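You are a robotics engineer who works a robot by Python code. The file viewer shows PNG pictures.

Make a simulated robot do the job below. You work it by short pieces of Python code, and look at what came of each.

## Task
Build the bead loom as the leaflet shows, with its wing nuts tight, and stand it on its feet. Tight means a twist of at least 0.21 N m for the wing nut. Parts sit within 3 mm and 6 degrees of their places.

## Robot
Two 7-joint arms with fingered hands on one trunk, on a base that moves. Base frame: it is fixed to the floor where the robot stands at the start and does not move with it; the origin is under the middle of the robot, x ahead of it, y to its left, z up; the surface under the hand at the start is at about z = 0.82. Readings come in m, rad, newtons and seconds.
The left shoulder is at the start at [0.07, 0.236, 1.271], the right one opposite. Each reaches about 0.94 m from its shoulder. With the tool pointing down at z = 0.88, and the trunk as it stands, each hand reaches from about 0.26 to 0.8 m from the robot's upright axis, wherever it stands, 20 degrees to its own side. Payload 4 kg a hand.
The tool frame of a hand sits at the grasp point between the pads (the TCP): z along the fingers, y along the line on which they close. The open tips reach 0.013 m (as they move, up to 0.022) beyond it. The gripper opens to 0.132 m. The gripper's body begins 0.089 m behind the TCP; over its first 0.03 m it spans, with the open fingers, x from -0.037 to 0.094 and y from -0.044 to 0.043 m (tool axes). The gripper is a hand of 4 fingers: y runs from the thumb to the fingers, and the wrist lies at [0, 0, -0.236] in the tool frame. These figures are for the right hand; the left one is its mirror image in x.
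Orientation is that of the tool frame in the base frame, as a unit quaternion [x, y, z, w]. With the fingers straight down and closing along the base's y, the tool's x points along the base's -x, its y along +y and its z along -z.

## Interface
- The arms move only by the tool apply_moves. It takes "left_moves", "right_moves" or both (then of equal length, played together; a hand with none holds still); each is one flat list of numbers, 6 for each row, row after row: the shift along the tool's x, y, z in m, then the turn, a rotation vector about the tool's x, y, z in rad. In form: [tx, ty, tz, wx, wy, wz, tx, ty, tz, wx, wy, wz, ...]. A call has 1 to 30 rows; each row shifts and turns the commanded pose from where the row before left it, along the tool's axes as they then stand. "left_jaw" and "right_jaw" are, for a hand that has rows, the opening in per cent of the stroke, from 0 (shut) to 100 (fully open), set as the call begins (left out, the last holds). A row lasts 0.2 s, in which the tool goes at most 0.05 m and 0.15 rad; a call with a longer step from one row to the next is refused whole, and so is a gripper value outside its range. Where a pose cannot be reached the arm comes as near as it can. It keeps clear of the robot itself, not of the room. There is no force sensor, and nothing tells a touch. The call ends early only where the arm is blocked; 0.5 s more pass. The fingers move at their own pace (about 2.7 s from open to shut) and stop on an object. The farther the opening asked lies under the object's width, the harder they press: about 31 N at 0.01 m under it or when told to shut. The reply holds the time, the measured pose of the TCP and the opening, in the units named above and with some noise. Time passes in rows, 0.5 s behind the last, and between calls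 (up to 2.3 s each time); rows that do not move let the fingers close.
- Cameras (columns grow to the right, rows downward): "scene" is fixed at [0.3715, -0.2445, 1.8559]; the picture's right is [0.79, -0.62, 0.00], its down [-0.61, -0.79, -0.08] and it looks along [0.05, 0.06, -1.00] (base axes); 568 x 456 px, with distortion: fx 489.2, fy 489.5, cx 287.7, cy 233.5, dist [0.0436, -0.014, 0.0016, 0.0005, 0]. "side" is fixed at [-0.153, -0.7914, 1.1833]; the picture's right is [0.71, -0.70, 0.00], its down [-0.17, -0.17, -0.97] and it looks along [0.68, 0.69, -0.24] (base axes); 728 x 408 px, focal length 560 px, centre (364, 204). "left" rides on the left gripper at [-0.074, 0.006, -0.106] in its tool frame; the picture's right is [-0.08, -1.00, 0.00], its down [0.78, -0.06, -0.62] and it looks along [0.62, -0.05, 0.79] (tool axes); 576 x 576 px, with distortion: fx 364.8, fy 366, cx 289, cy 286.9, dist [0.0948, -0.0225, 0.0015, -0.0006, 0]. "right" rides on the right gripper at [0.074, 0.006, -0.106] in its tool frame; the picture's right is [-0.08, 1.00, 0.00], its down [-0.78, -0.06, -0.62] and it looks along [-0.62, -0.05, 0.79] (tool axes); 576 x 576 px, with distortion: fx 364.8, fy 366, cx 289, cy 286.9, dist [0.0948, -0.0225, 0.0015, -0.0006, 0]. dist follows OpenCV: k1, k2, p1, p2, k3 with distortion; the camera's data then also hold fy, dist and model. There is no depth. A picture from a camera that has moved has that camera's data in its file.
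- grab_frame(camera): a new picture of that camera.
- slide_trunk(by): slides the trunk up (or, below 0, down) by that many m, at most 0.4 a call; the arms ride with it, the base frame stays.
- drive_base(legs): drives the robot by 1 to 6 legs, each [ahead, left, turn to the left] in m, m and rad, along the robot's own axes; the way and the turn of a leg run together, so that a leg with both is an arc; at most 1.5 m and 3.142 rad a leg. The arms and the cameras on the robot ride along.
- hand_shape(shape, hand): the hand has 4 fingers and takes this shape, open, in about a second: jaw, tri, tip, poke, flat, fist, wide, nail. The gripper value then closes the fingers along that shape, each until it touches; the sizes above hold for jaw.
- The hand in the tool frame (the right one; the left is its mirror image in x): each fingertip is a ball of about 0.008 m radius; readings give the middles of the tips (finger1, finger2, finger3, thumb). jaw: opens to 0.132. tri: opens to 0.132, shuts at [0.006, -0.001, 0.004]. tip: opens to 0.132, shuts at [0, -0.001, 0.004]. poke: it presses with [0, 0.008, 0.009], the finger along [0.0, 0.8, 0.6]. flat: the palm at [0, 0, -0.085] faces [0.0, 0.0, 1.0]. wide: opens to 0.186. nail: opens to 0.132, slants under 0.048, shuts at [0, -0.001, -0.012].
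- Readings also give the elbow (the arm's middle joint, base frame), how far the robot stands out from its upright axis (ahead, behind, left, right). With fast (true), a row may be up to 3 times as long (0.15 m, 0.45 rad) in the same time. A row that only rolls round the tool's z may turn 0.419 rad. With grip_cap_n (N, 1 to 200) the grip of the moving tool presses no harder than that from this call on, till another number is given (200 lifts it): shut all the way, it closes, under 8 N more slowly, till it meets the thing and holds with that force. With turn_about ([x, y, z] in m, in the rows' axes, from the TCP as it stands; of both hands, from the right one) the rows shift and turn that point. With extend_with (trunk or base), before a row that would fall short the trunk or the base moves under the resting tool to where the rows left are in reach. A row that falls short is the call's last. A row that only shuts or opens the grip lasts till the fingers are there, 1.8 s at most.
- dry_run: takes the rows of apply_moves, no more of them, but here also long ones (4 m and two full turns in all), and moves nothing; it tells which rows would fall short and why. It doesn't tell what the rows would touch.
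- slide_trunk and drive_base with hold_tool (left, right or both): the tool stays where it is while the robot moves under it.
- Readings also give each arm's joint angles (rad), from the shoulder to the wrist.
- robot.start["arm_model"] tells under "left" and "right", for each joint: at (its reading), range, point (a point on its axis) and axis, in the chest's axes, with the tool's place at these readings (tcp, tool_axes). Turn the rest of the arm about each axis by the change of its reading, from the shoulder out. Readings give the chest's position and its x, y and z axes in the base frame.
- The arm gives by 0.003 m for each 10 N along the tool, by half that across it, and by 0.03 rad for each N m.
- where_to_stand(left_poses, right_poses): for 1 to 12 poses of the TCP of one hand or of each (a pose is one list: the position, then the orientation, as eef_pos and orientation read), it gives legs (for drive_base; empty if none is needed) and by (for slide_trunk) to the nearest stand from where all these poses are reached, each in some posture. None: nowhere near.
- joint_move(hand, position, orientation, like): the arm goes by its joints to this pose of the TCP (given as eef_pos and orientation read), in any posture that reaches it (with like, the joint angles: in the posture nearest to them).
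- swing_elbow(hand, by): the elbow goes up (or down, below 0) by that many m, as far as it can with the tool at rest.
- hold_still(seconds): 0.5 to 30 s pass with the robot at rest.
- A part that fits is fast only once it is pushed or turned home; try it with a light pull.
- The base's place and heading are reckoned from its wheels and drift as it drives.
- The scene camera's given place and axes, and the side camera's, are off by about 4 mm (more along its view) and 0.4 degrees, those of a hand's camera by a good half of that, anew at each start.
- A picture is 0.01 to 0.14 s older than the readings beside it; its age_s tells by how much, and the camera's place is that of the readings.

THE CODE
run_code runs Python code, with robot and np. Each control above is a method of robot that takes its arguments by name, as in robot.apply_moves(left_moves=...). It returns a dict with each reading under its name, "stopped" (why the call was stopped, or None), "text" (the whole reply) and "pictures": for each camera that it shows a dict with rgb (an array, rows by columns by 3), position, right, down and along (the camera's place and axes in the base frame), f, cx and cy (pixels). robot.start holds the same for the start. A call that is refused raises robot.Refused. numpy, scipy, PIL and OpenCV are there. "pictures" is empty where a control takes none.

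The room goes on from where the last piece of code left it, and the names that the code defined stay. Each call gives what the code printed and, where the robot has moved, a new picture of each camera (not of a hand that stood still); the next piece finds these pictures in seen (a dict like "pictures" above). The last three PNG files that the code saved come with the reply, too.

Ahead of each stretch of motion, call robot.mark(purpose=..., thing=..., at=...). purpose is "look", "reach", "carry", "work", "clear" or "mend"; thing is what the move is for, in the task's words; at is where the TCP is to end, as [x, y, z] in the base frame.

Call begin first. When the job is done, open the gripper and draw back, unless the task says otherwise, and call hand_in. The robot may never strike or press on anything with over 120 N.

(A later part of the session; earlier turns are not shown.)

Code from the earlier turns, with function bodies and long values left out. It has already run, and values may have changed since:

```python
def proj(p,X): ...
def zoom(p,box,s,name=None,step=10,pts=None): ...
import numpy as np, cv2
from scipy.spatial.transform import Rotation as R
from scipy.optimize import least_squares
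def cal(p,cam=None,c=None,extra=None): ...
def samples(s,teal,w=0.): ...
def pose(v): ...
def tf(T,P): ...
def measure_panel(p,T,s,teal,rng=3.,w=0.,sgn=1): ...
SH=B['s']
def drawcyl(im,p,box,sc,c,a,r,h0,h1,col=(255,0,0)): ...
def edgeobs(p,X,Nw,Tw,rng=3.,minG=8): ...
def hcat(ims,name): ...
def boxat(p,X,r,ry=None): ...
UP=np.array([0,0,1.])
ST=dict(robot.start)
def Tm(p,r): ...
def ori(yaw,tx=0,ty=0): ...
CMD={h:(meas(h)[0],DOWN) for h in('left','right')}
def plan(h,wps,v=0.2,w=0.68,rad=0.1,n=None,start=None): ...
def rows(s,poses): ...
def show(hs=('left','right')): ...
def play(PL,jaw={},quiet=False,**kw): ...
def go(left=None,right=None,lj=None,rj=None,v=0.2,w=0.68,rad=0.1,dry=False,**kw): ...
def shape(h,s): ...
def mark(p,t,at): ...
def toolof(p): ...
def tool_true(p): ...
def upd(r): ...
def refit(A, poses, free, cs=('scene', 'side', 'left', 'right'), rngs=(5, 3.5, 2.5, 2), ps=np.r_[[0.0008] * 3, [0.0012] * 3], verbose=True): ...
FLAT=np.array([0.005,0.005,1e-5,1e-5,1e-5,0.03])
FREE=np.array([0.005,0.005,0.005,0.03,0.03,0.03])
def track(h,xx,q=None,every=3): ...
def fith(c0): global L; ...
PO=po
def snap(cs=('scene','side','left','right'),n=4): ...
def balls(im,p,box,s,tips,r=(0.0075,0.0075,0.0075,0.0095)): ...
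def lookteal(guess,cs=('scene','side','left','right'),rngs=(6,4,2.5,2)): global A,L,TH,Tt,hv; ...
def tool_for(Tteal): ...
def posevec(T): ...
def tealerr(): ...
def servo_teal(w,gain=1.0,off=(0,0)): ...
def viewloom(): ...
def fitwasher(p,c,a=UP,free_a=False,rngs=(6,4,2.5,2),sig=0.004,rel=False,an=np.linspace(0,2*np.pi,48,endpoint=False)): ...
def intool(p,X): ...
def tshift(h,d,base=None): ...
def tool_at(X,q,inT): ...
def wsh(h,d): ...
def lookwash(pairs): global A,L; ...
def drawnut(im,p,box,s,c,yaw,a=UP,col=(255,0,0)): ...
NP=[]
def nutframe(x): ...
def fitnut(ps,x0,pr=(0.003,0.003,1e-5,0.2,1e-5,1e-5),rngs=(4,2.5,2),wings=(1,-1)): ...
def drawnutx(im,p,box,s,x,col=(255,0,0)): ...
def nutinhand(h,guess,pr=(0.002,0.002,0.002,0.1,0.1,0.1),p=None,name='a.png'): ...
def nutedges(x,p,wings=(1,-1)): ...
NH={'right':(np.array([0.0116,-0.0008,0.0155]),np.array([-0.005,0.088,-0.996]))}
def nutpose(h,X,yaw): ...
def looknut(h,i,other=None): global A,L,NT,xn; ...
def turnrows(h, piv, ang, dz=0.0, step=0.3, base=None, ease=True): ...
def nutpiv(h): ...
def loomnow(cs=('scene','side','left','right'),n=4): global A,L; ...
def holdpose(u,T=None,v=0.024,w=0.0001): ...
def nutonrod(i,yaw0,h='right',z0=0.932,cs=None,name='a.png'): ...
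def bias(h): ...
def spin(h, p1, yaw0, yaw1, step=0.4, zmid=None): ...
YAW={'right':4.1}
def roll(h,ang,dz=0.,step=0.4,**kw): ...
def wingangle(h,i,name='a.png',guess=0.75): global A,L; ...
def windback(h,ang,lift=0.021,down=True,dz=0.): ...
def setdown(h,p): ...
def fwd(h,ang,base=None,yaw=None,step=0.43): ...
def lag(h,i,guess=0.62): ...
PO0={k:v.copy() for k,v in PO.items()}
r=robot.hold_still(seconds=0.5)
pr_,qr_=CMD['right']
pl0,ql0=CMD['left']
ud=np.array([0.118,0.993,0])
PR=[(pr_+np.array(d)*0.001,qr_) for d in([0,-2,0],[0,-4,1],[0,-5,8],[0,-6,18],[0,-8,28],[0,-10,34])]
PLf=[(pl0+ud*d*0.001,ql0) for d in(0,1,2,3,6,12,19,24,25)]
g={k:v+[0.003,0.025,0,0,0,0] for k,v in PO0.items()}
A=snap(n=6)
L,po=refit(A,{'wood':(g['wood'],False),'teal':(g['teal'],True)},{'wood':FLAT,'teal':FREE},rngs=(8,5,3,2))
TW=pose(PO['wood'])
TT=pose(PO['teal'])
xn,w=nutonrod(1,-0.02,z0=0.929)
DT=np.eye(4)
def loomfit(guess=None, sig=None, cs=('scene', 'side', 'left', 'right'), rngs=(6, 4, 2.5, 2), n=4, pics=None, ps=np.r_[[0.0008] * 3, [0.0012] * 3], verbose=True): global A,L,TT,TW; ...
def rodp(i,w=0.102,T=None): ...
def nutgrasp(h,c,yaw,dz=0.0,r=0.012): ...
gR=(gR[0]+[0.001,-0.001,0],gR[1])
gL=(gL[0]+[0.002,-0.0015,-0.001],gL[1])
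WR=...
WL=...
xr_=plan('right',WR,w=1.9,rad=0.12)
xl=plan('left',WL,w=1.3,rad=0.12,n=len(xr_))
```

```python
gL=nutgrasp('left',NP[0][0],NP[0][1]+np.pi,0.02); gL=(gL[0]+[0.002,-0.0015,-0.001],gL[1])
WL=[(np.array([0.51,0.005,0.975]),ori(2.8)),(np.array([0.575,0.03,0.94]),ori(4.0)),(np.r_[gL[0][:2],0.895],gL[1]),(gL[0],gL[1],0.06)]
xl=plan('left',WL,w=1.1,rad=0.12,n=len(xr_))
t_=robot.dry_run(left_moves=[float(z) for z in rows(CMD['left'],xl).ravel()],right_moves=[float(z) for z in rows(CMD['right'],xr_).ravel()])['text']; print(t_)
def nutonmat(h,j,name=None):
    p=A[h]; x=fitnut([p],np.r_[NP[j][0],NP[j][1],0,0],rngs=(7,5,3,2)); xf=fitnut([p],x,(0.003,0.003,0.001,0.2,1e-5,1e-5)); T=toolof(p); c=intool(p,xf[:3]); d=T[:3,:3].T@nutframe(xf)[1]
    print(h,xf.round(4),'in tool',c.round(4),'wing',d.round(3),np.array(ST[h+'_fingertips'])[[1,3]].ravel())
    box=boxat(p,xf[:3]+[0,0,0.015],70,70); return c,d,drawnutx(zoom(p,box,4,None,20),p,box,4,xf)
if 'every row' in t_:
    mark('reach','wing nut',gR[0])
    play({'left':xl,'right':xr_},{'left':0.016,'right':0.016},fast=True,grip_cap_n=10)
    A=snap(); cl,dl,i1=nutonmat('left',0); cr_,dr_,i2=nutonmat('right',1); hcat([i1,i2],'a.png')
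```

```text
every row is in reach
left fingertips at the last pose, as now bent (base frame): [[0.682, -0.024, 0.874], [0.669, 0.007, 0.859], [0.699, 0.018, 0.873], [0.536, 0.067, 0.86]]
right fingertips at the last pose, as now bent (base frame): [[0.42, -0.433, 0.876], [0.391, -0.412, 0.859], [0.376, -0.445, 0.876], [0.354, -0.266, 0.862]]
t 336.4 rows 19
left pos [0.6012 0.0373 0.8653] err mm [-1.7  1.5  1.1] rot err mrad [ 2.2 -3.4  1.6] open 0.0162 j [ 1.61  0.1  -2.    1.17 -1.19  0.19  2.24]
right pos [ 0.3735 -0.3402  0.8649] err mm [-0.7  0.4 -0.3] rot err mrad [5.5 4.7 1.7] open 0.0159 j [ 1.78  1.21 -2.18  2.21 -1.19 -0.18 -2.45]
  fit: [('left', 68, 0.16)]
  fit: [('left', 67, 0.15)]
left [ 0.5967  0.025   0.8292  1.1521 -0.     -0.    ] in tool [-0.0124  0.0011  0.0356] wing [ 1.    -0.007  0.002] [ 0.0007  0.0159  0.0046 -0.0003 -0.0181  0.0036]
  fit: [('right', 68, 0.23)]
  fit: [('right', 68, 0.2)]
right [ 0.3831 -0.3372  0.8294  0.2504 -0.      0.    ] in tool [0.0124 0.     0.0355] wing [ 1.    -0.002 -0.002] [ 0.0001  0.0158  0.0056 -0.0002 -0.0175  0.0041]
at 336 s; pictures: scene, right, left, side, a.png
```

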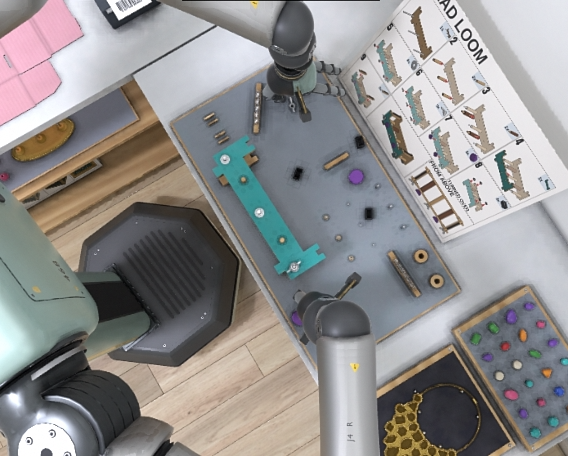

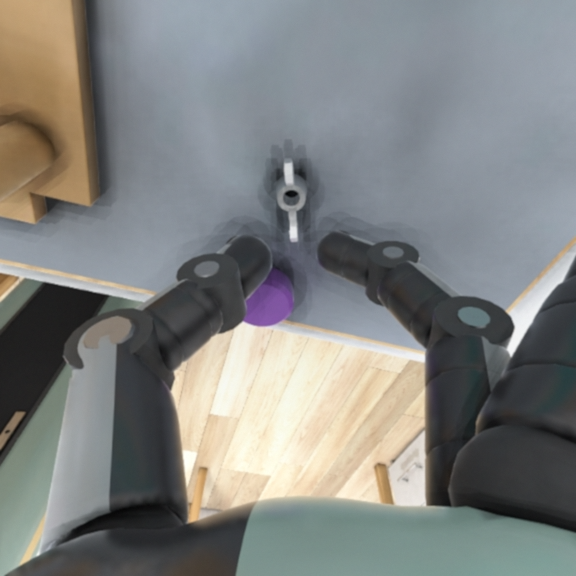

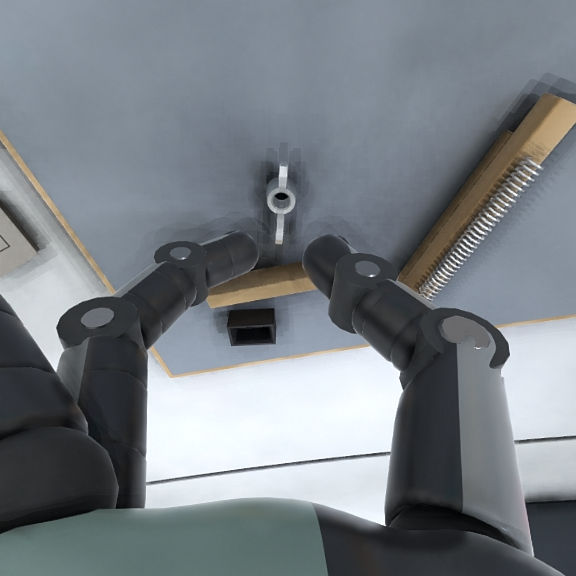

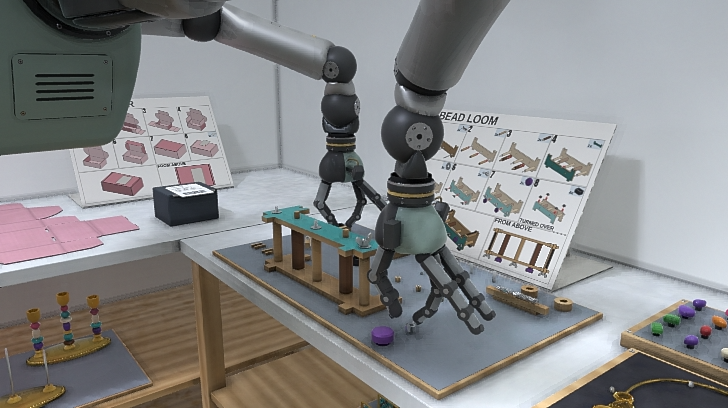

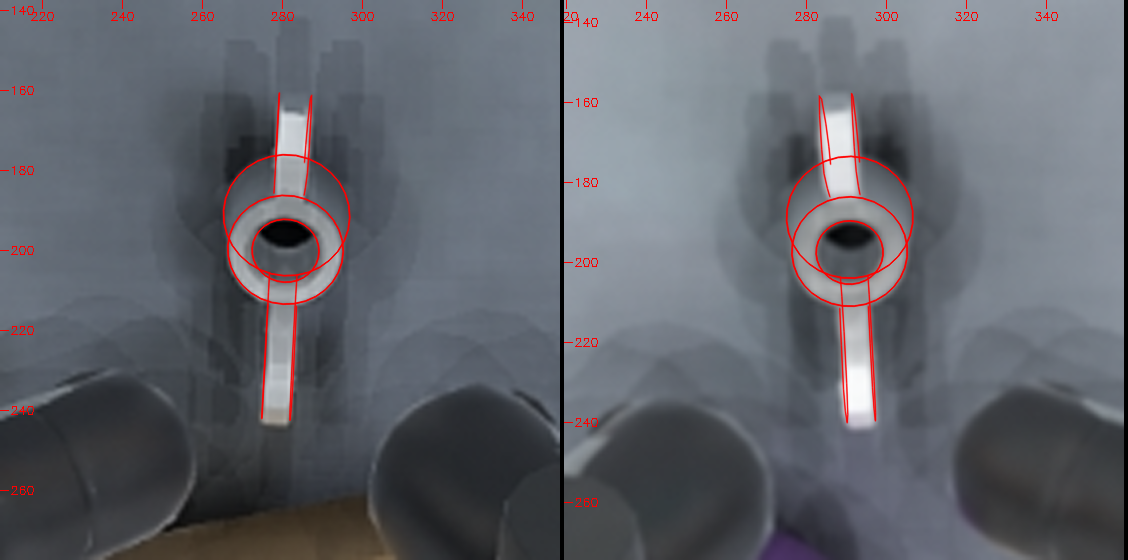

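```python
go(left=[tshift('left',[-0.0004,0.001,0.004]),tshift('left',[-0.0004,0.001,0.0196])],right=[tshift('right',[0.0004,-0.0003,0.004]),tshift('right',[0.0004,-0.0003,0.0195])],v=0.05,rad=0.06)
play({h:[CMD[h]] for h in('left','right')},{'left':0,'right':0},grip_cap_n=10)
mark('carry','wing nut',rodp(0,0.125))
go(left=[wsh('left',[-3,0,40])],right=[wsh('right',[0,-2,40])],v=0.06,rad=0.1)
A=snap(n=6); ims=[]
for h,s_ in(('left',-1),('right',1)):
    x,NT=nutinhand(h,[s_*0.0117,-0.0005,0.0156],(0.002,0.002,0.0007,0.1,0.1,0.1),name=h+'.png'); NH[h]=(NT[:3,3].copy(),NT[:3,2].copy()); print(np.array(ST[h+'_fingertips']))
```

```text
t 337.7 rows 3
left pos [0.6013 0.0383 0.8455] err mm [-2.4  3.2  0.9] rot err mrad [ 2.2 -3.4 -1.1] open 0.0162 j [ 1.58  0.09 -2.    1.13 -1.18  0.18  2.23]
right pos [ 0.3744 -0.339   0.8456] err mm [-0.2  1.2 -0.1] rot err mrad [4.  0.5 3.7] open 0.0159 j [ 1.73  1.2  -2.17  2.18 -1.16 -0.21 -2.46]
t 339.4 rows 1
left pos [0.6012 0.0383 0.8452] err mm [-2.5  3.2  0.6] rot err mrad [ 2.2 -3.4 -1.1] open 0.0004 j [ 1.58  0.09 -2.    1.13 -1.18  0.18  2.23]
right pos [ 0.3744 -0.339   0.8454] err mm [-0.2  1.2 -0.3] rot err mrad [6.  0.7 3.7] open 0.0 j [ 1.73  1.2  -2.17  2.18 -1.15 -0.21 -2.46]
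t 340.9 rows 5
left pos [0.5997 0.0353 0.886 ] err mm [-1.   0.2  1.4] rot err mrad [-0.6 -2.8  1.6] open 0.0004 j [ 1.64  0.11 -1.96  1.2  -1.24  0.2   2.25]
right pos [ 0.3734 -0.3429  0.8856] err mm [-1.2 -0.7 -0.1] rot err mrad [ 8.2 -1.   3.7] open 0.0 j [ 1.81  1.24 -2.12  2.24 -1.26 -0.14 -2.44]
  fit: [('left', 52, 0.28)]
nut [ 0.5958  0.0261  0.871   1.1465  0.0543 -0.0828] in tool [-0.0116 -0.0004  0.0152] wing [ 0.999  0.002 -0.052] axis [-0.052  0.085 -0.995]
[[-0.0233  0.0798  0.0035]
 [-0.0001  0.0064  0.0046]
 [ 0.0231  0.0795  0.0028]
 [-0.0002 -0.0082  0.0032]]
  fit: [('right', 51, 0.12)]
nut [ 0.3828 -0.3387  0.8699  0.2347  0.0249 -0.1133] in tool [ 0.0113 -0.0009  0.0153] wing [ 1.     0.014 -0.002] axis [-0.003  0.109 -0.994]
[[ 0.0237  0.0841  0.0021]
 [-0.0002  0.0063  0.0044]
 [-0.0232  0.0826  0.0015]
 [-0.0005 -0.0087  0.0036]]
at 341 s; pictures: scene, right, left, side, left.png, right.png
```

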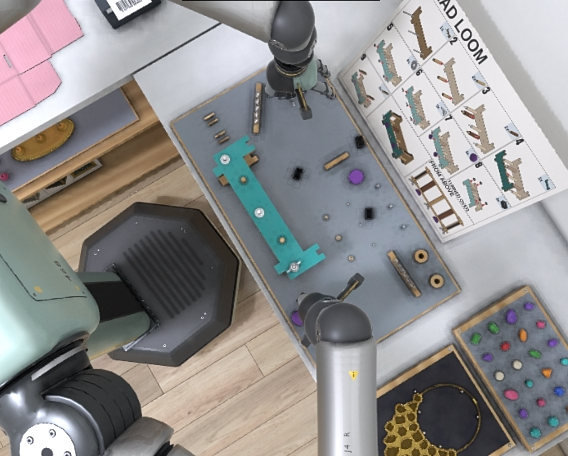

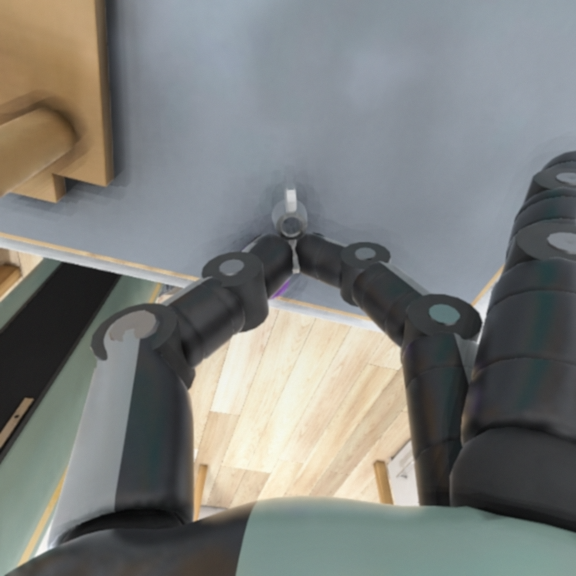

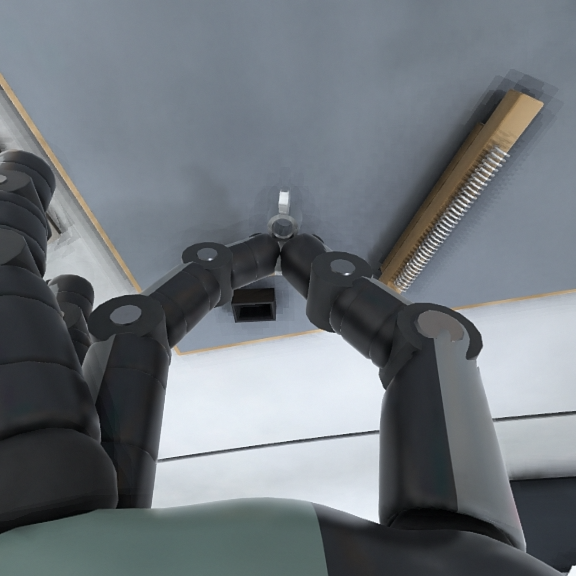

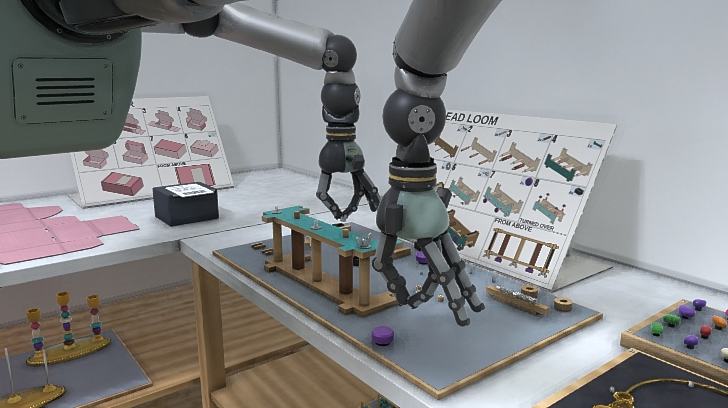

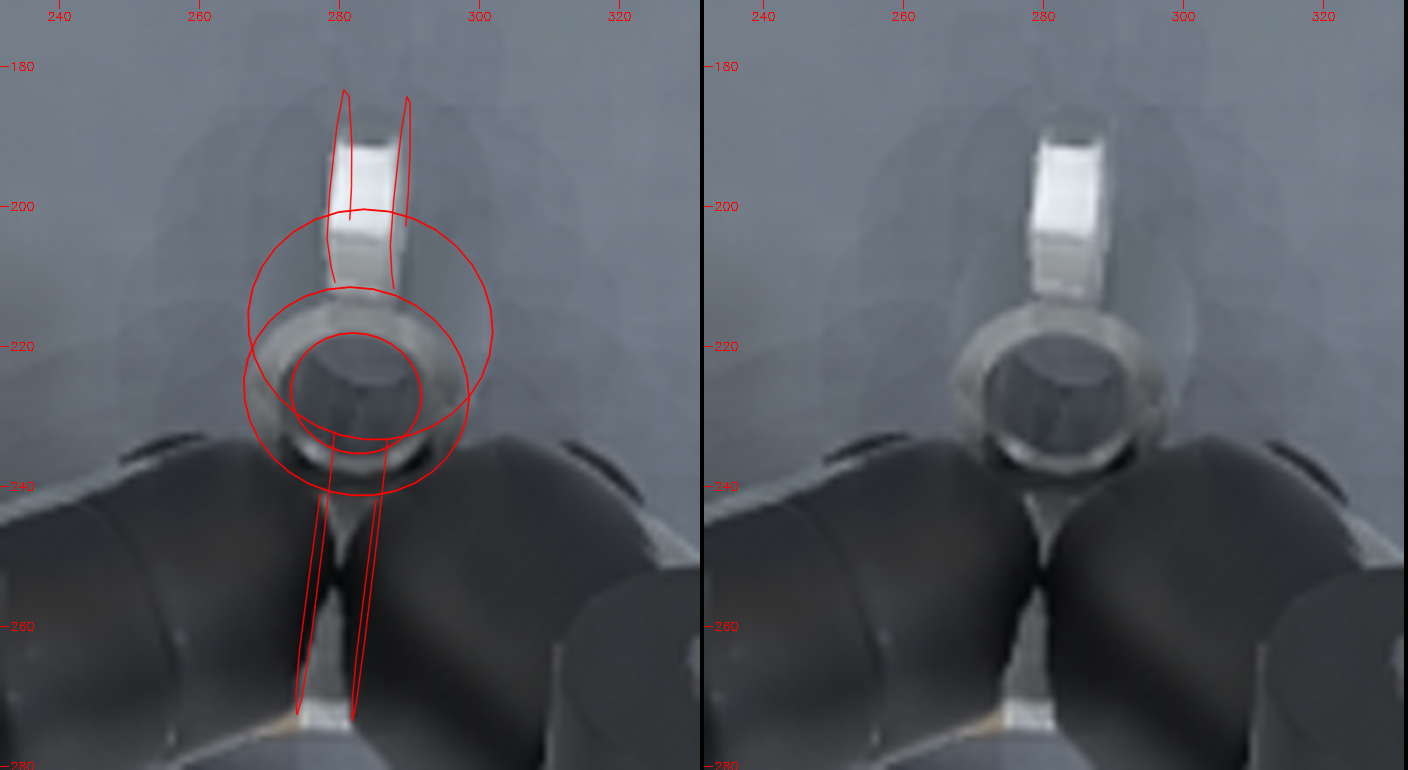

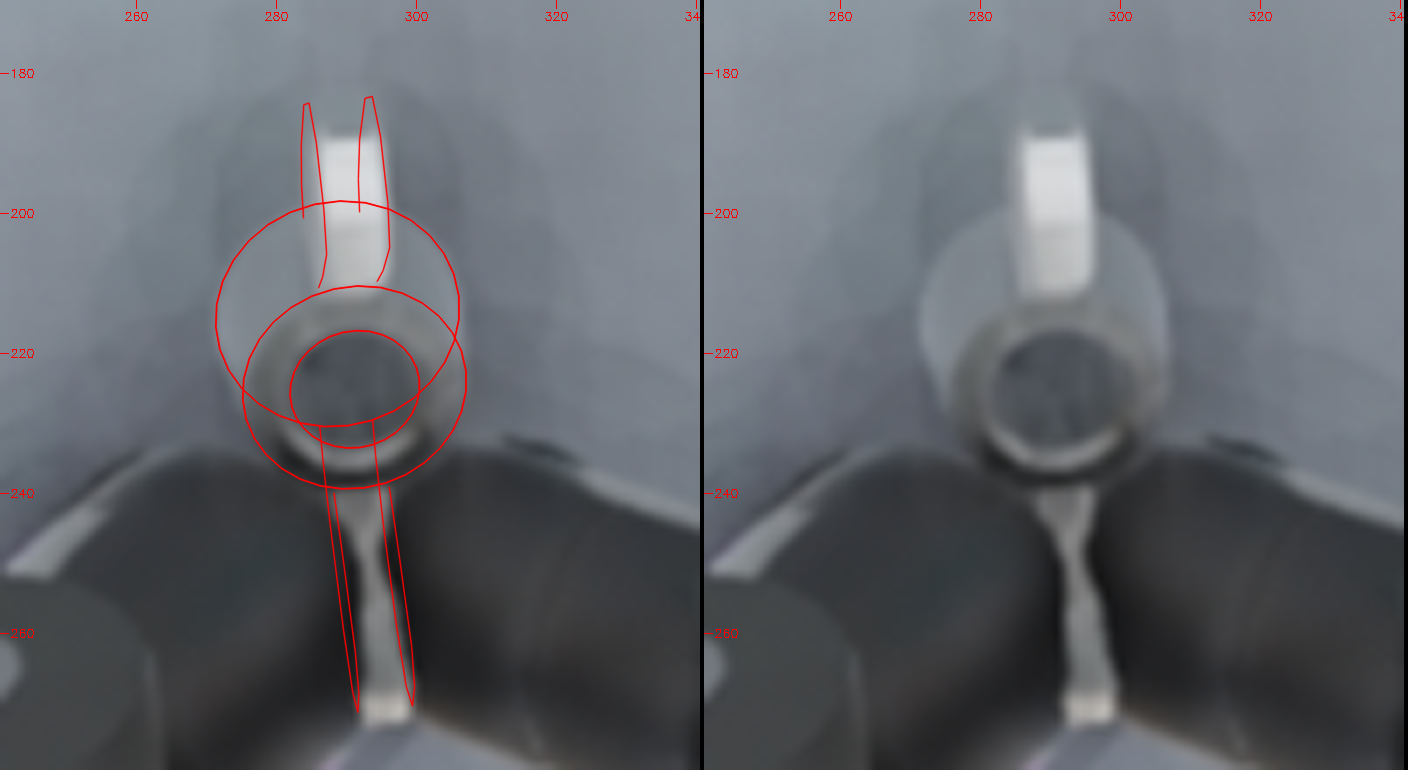

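```python
NH['left']=(np.array([-0.0117,-0.0004,0.0153]),np.array([-0.02,0.085,-0.996])); NH['right']=(np.array([0.0114,-0.0009,0.0154]),np.array([-0.003,0.10,-0.995]))
def looknut(h,i):
    global xn
    loomfit(n=6,sig=[0.002,0.002,0.0002,0.001,0.001,0.01]); p=L[h]; T=tool_true(p)
    c,a=NH[h]; aw=T[:3,:3]@a; xn=fitnut([p],np.r_[tf(T,c),np.arctan2(T[1,0],T[0,0]),aw[:2]],(0.0015,0.0015,0.0004,0.1,0.05,0.05),rngs=(4,2.5,2),wings=(1 if h=='right' else -1,))
    print('nut',xn.round(4),'inT',tf(np.linalg.inv(T),xn[:3]).round(4),'d fit',((xn[:3]-rodp(i,0.1025))*1000).round(1),'d by tool',((tf(T,c)-rodp(i,0.1025))*1000).round(1))
    box=boxat(p,xn[:3]+[0,0,0.004],45,50); s=7; im=zoom(p,box,s,None,20); im2=drawnutx(im.copy(),p,box,s,xn); drawcyl(im2,p,box,s,rodp(i,0),UP,0.003,0.091,0.1025,(0,255,0)); hcat([im2,im],'a.png')
    ims=[]
    for c_ in('side',)+(('right',) if h=='left' else ()):
        p=L[c_]; box=boxat(p,rodp(i,0.108),22,20); s=9; im=zoom(p,box,s,None,10); im2=drawnutx(im.copy(),p,box,s,xn); drawcyl(im2,p,box,s,rodp(i,0),UP,0.003,0.091,0.1025,(0,255,0)); ims.append(np.vstack([im2,im]))
    hcat(ims,'b.png')
YAW['right']=3.95
tr=nutpose('right',rodp(0,0.1025)+[0.0005,-0.001,0.002],YAW['right']); pr_=CMD['right'][0]
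WR=[(pr_+[0,-0.003,0.055],None),(np.r_[0.378,-0.31,0.98],ori(3.55)),(np.r_[tr[0][:2]+[0,-0.012],0.98],tr[1],0.13),(tr[0]+[0,0,0.006],tr[1],0.05),(tr[0],tr[1],0.03)]
x_=plan('right',WR,v=0.1,rad=0.15); print(np.array([a[0] for a in x_]).round(3))
t_=robot.dry_run(right_moves=[float(z) for z in rows(CMD['right'],x_).ravel()])['text']; print(t_)
if 'every row' in t_:
    mark('carry','wing nut',tr[0]); play({'right':x_}); looknut('right',0)
```

```text
[[ 0.375 -0.343  0.893]
 [ 0.375 -0.343  0.907]
 [ 0.375 -0.343  0.926]
 [ 0.375 -0.339  0.943]
 [ 0.376 -0.328  0.959]
 [ 0.378 -0.314  0.971]
 [ 0.379 -0.294  0.979]
 [ 0.381 -0.271  0.98 ]
 [ 0.383 -0.245  0.98 ]
 [ 0.385 -0.221  0.98 ]
 [ 0.388 -0.195  0.98 ]
 [ 0.39  -0.171  0.98 ]
 [ 0.391 -0.15   0.978]
 [ 0.392 -0.139  0.972]
 [ 0.392 -0.134  0.965]
 [ 0.392 -0.132  0.96 ]
 [ 0.392 -0.132  0.958]]
every row is in reach
right fingertips at the last pose, as now bent (base frame): [[0.467, -0.173, 0.964], [0.395, -0.136, 0.954], [0.435, -0.205, 0.964], [0.384, -0.125, 0.954]]
t 344.6 rows 17
right pos [ 0.3916 -0.1295  0.9578] err mm [-0.3  2.1 -0.3] rot err mrad [4.8 7.1 0.5] open 0.0 j [ 1.96  0.48 -2.    2.3  -1.24  0.04 -2.19]
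  [('scene', 0, 1, 0.5), ('scene', 1, 26, 0.09), ('side', 0, 99, 0.12), ('side', 1, 108, 0.16), ('right', 0, 51, 0.28), ('right', 1, 39, 0.12)]
  loom [ 0.3815 -0.1211  0.8383] u [-0.093 -0.996 -0.001] v [ 0.996 -0.093 -0.003] w [ 0.002 -0.002  1.   ] moved [ 0.1 -0.   0.   0.  -0.2 -1.5]
  fit: [('right', 58, 0.24)]
nut [ 0.3998 -0.1226  0.9436  0.7919  0.015  -0.0067] inT [ 0.0114 -0.0008  0.0153] d fit [0.2 0.3 2.8] d by tool [0.2 0.4 2.7]
at 345 s; pictures: scene, right, side, a.png, b.png
```

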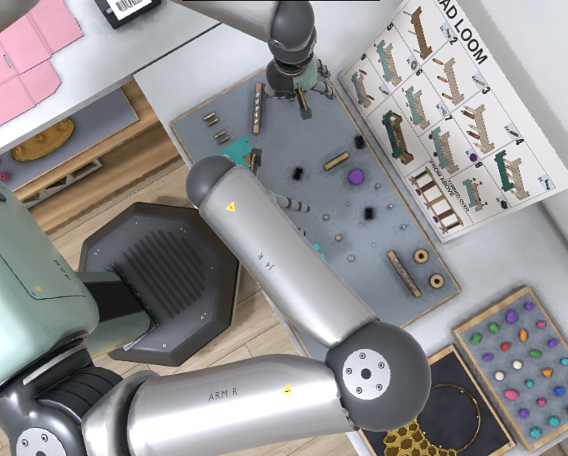

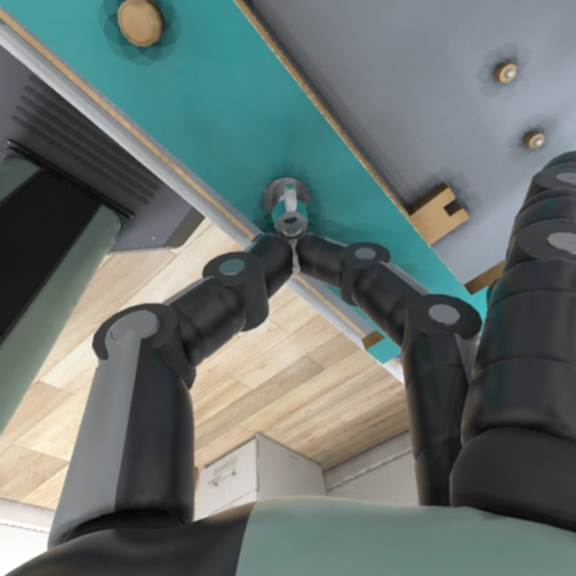

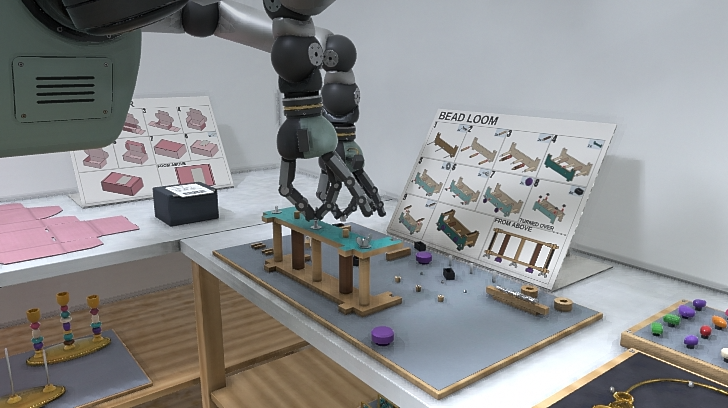

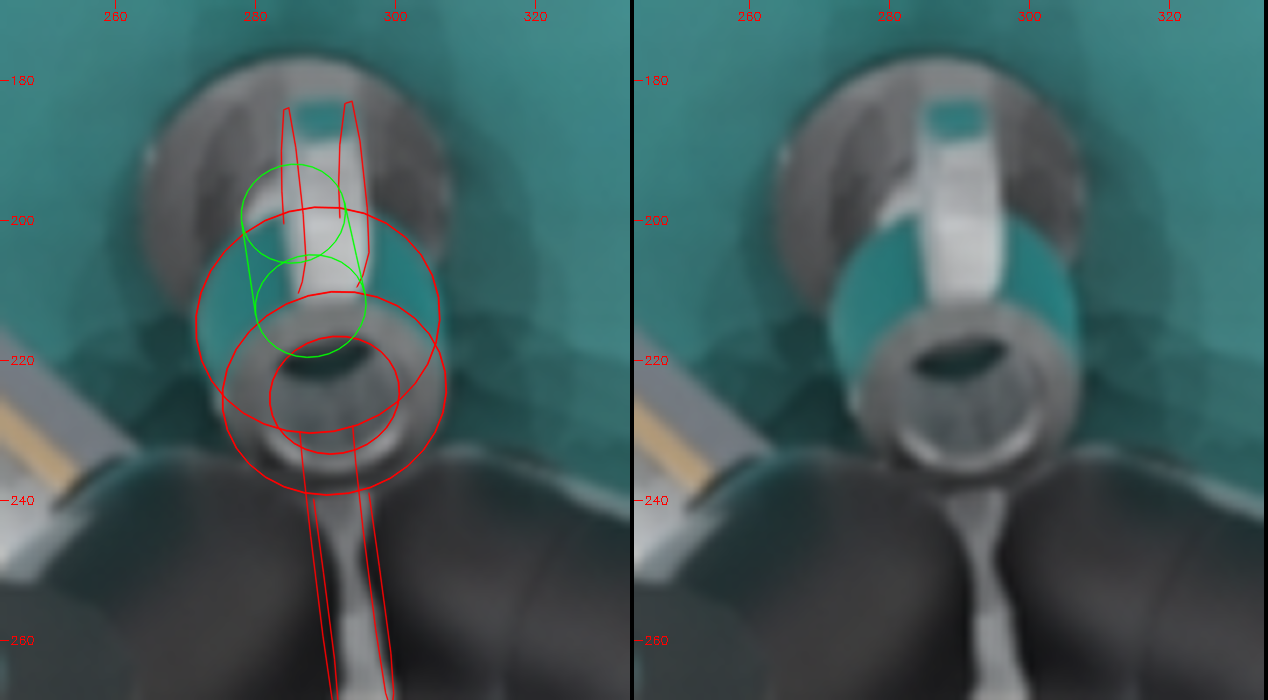

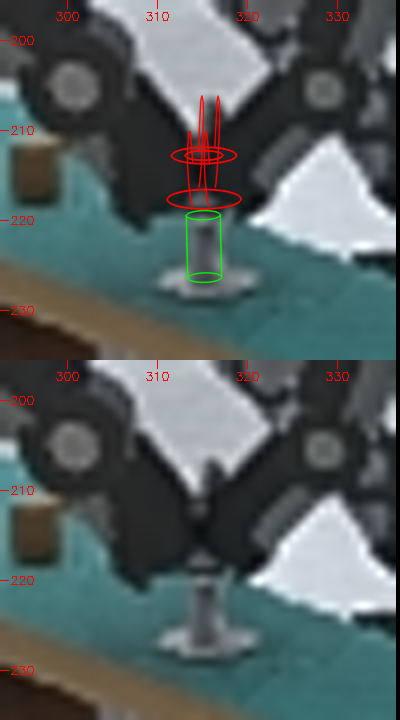

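```python
mark('work','wing nut',CMD['right'][0]-[0,0,0.012])
go(right=[wsh('right',[-0.1,-0.2,-5])+(0.012,),wsh('right',[-0.1,-0.2,-12.2])+(0.02,)],rad=0.05)
looknut('right',0)
d=xn[:3]-rodp(0,0.1025)
if np.hypot(*d[:2])<0.0012 and abs(xn[4])<0.08 and abs(xn[5])<0.08:
    play({'right':turnrows('right',nutpiv('right'),0.58,0.0003,0.145,ease=False)}); YAW['right']-=0.58
    looknut('right',0)
```

```text
t 345.9 rows 5
right pos [ 0.3903 -0.131   0.9474] err mm [-1.5  0.8  1.5] rot err mrad [5.6 5.3 0.6] open 0.0 j [ 1.93  0.48 -2.02  2.3  -1.24  0.01 -2.19]
  [('scene', 0, 1, 0.35), ('scene', 1, 26, 0.06), ('side', 0, 99, 0.07), ('side', 1, 95, 0.1), ('right', 0, 51, 0.21), ('right', 1, 41, 0.19)]
  loom [ 0.381  -0.1213  0.8383] u [-0.092 -0.996 -0.001] v [ 0.996 -0.092 -0.002] w [ 0.001 -0.001  1.   ] moved [ 0.2 -0.5  0.1  1.  -0.5  0.9]
  fit: [('right', 54, 0.42)]
nut [ 0.3984 -0.1234  0.9315  0.7593 -0.0051  0.0112] inT [ 0.0114 -0.0011  0.0152] d fit [-0.6 -0.4 -9.3] d by tool [-0.5 -0.6 -9.5]
t 347.2 rows 4
right pos [ 0.3876 -0.125   0.9473] err mm [-1.3  1.   1.1] rot err mrad [ 1.6  2.3 -5.9] open 0.0 j [ 1.96  0.42 -2.04  2.26 -1.22  0.09 -1.6 ]
  [('scene', 0, 3, 0.18), ('scene', 1, 13, 0.11), ('side', 0, 104, 0.07), ('side', 1, 91, 0.1), ('right', 0, 25, 0.21), ('right', 1, 72, 0.12)]
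  loom [ 0.3809 -0.1216  0.8383] u [-0.092 -0.996 -0.   ] v [ 0.996 -0.092 -0.001] w [ 0.001 -0.     1.   ] moved [ 0.3 -0.  -0.   0.2 -0.6  0.5]
  fit: [('right', 49, 0.46)]
nut [ 0.3988 -0.1233  0.9323  0.1848  0.0427 -0.0443] inT [ 0.011  -0.0018  0.0151] d fit [-0.2 -0.  -8.5] d by tool [ 0.3 -0.9 -8.7]
at 347 s; pictures: scene, right, side, a.png, b.png
```

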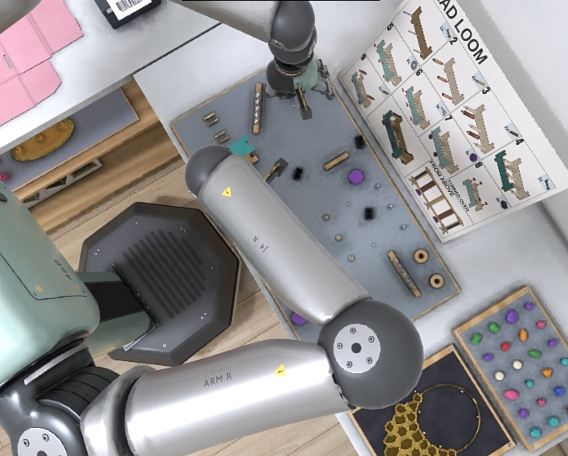

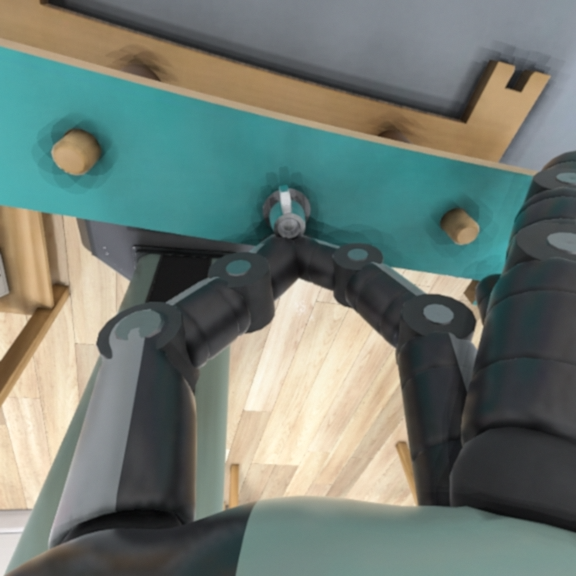

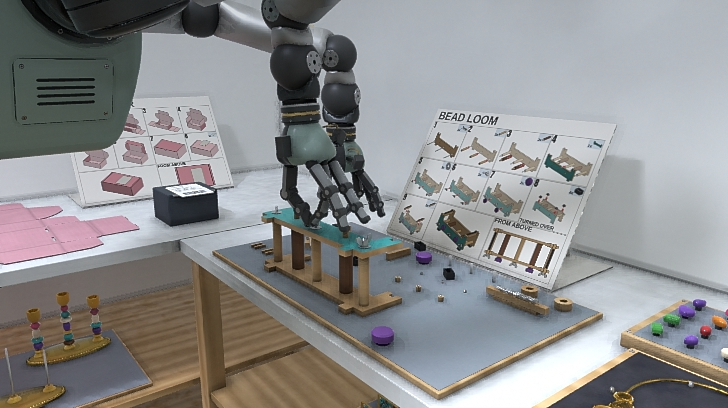

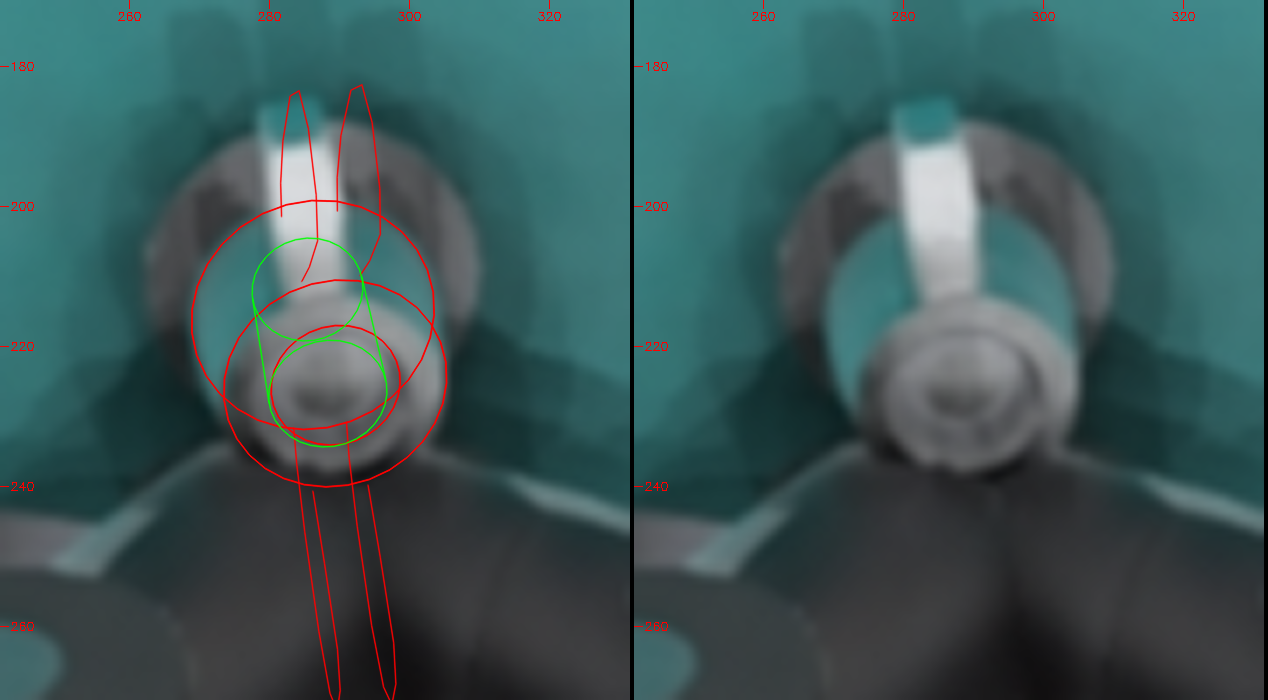

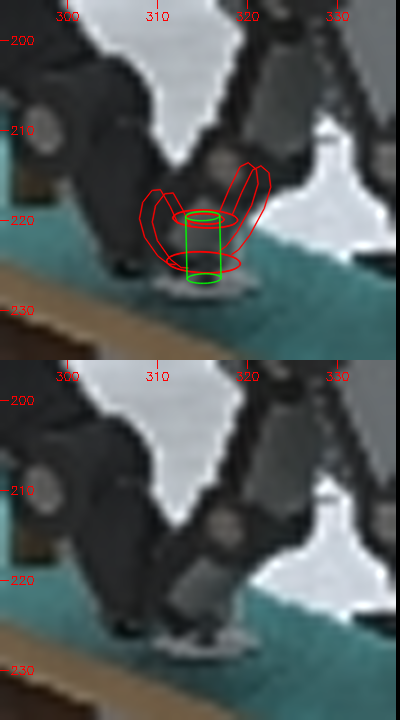

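```python
mark('clear','wing nut',CMD['right'][0]+[0,0,0.03])
play({'right':[CMD['right']]*2+plan('right',[wsh('right',[0,0,15]),(CMD['right'][0]+[0.004,-0.02,0.033],ori(3.2))],v=0.1,rad=0.08)},{'right':0.022})
gr_=holdpose(0.062); mark('reach','teal side',gr_[0])
shape('right','jaw')
p=snap(('left',),4)['left']; zoom(p,np.array([235,170,335,290]),6,'a.png',20)
b=np.array([-0.001,0.001,0])
WR=[(gr_[0]-b+[0,0,0.045],gr_[1]),(gr_[0]-b+[0,0,0.025],gr_[1]),(gr_[0]-b,gr_[1],0.06)]
go(right=WR,rj=0.066,w=1.3,v=0.12,rad=0.1,fast=True,grip_cap_n=15)
loomfit(); Tr=tool_true(L['right']); print(tf(np.linalg.inv(TT)@Tr,np.array(ST['right_fingertips'])).round(4))
```

```text
t 349.9 rows 6
right pos [ 0.3922 -0.1462  0.9793] err mm [-0.7 -0.2  0.1] rot err mrad [-0.1  2.  -0.4] open 0.0222 j [ 2.02  0.6  -2.01  2.3  -1.2   0.16 -1.55]
None 0.1312 [[ 0.0235  0.0761  0.0045]
 [ 0.0003  0.0705  0.0057]
 [-0.0225  0.0749  0.0049]
 [-0.001  -0.0711  0.0053]]
t 353.4 rows 11
right pos [ 0.3989 -0.1875  0.9261] err mm [-1.4 -1.  -1. ] rot err mrad [3.  9.8 1.1] open 0.0661 j [ 1.86  0.73 -2.03  2.26 -1.23  0.01 -0.  ]
  [('scene', 0, 7, 0.05), ('scene', 1, 75, 0.05), ('side', 0, 96, 0.06), ('side', 1, 78, 0.13), ('right', 0, 7, 0.26), ('right', 1, 142, 0.14)]
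  loom [ 0.3813 -0.1212  0.838 ] u [-0.093 -0.996  0.   ] v [ 0.996 -0.093  0.001] w [-0.001  0.     1.   ] moved [-0.4  0.3 -0.2  2.4 -0.5 -1.1]
[[ 0.0887 -0.0163 -0.0037]
 [ 0.0663 -0.0171 -0.0044]
 [ 0.0424 -0.0165 -0.0039]
 [ 0.0653  0.0667 -0.0046]]
at 353 s; pictures: scene, right, side, a.png
```

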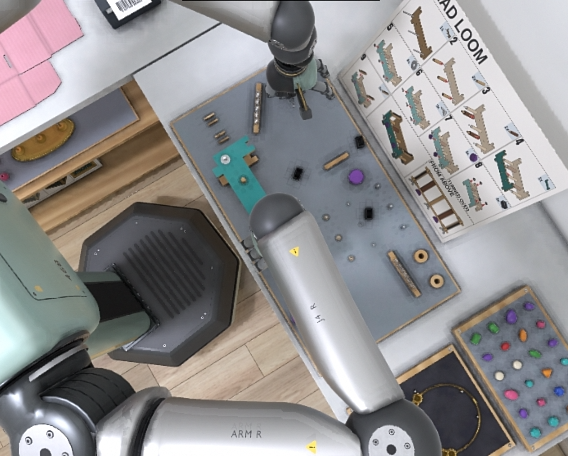

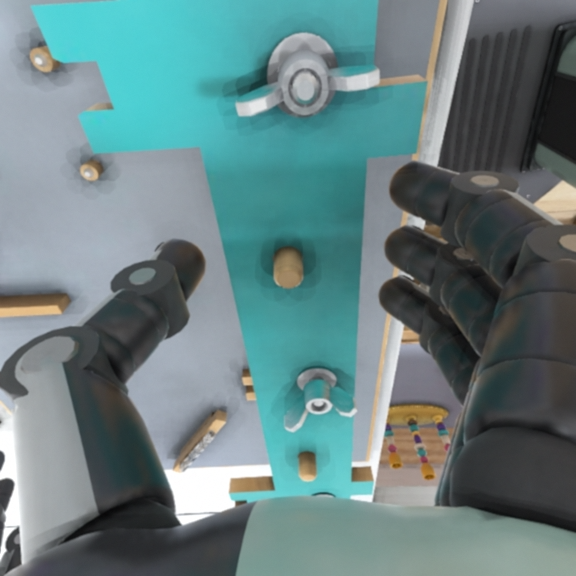

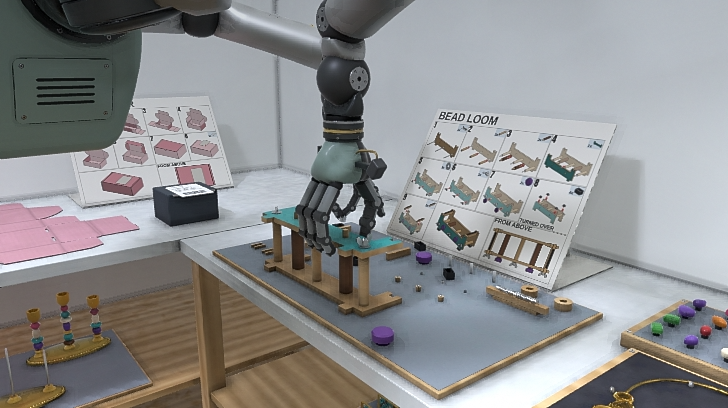

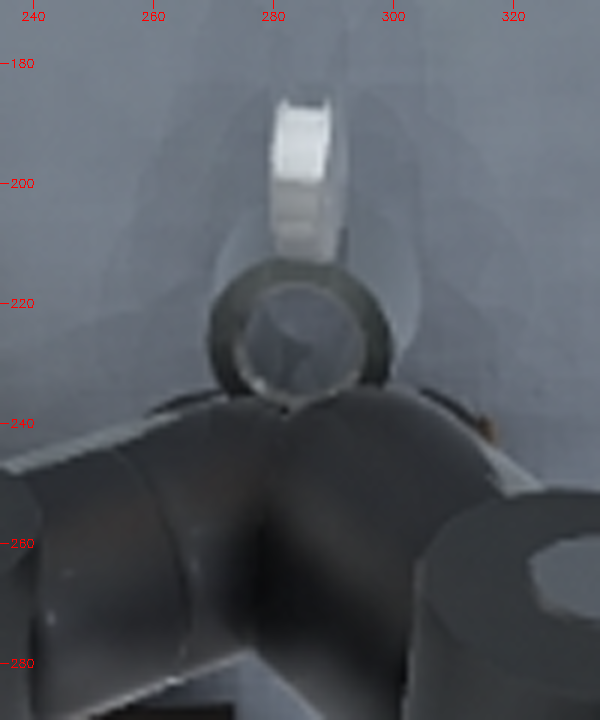

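```python
A=snap(n=8); p=A['left']; T=tool_true(p); print(np.array(ST['left_fingertips']))
res_=[]
for pit in(0.15,0.3,0.45):
    a=np.array([-np.sin(pit),0.085,-np.cos(pit)]); d=np.array([np.cos(pit),0,-np.sin(pit)]); c=np.array([0,-0.0003,0.004])-0.0117*d-0.0113*a
    aw=T[:3,:3]@a; dw=T[:3,:3]@d
    x=fitnut([p],np.r_[tf(T,c),np.arctan2(dw[1],dw[0]),aw[:2]/aw[2]],(0.002,0.002,0.001,0.1,0.15,0.15),rngs=(5,3,2),wings=(-1,))
    X,N,Tn=nutedges(x,p,(-1,)); e,n,gd=edgeobs(p,X,N,Tn,1.5); k=int((gd&(np.abs(((proj(p,X)-e)*n).sum(1))<0.8)).sum())
    c_,d_,n_,a_=nutframe(x); print(pit,k,tf(np.linalg.inv(T),c_).round(4),(T[:3,:3].T@a_).round(3),(T[:3,:3].T@d_).round(3)); res_.append((k,x))
k,x=max(res_,key=lambda z:z[0]); box=np.array([235,170,335,290]); im=zoom(p,box,6,None,20); hcat([drawnutx(im.copy(),p,box,6,x),im],'a.png')
p=A['side']; box=boxat(p,x[:3]+[0,0,0.01],20,20); im=zoom(p,box,14,None,10); p2=A['scene']; box2=boxat(p2,x[:3],16,16); hcat([drawnutx(im.copy(),p,box,14,x),im,zoom(p2,box2,14,None,10)],'b.png')
```

```text
[[-0.0232  0.0771  0.0045]
 [-0.0004  0.0033  0.0027]
 [ 0.0234  0.0772  0.0043]
 [-0.0004 -0.0065  0.002 ]]
  fit: [('left', 44, 0.25)]
0.15 34 [-0.0107 -0.0016  0.0162] [-0.158  0.131 -0.979] [ 0.987 -0.006 -0.16 ]
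  fit: [('left', 48, 0.67)]
0.3 31 [-0.0069 -0.002   0.0171] [-0.478  0.191 -0.857] [ 0.877  0.046 -0.479]
  fit: [('left', 45, 0.36)]
0.45 31 [-0.004  -0.0008  0.02  ] [-0.488  0.028 -0.872] [ 0.871 -0.053 -0.489]
at 353 s; pictures: a.png, b.png
```

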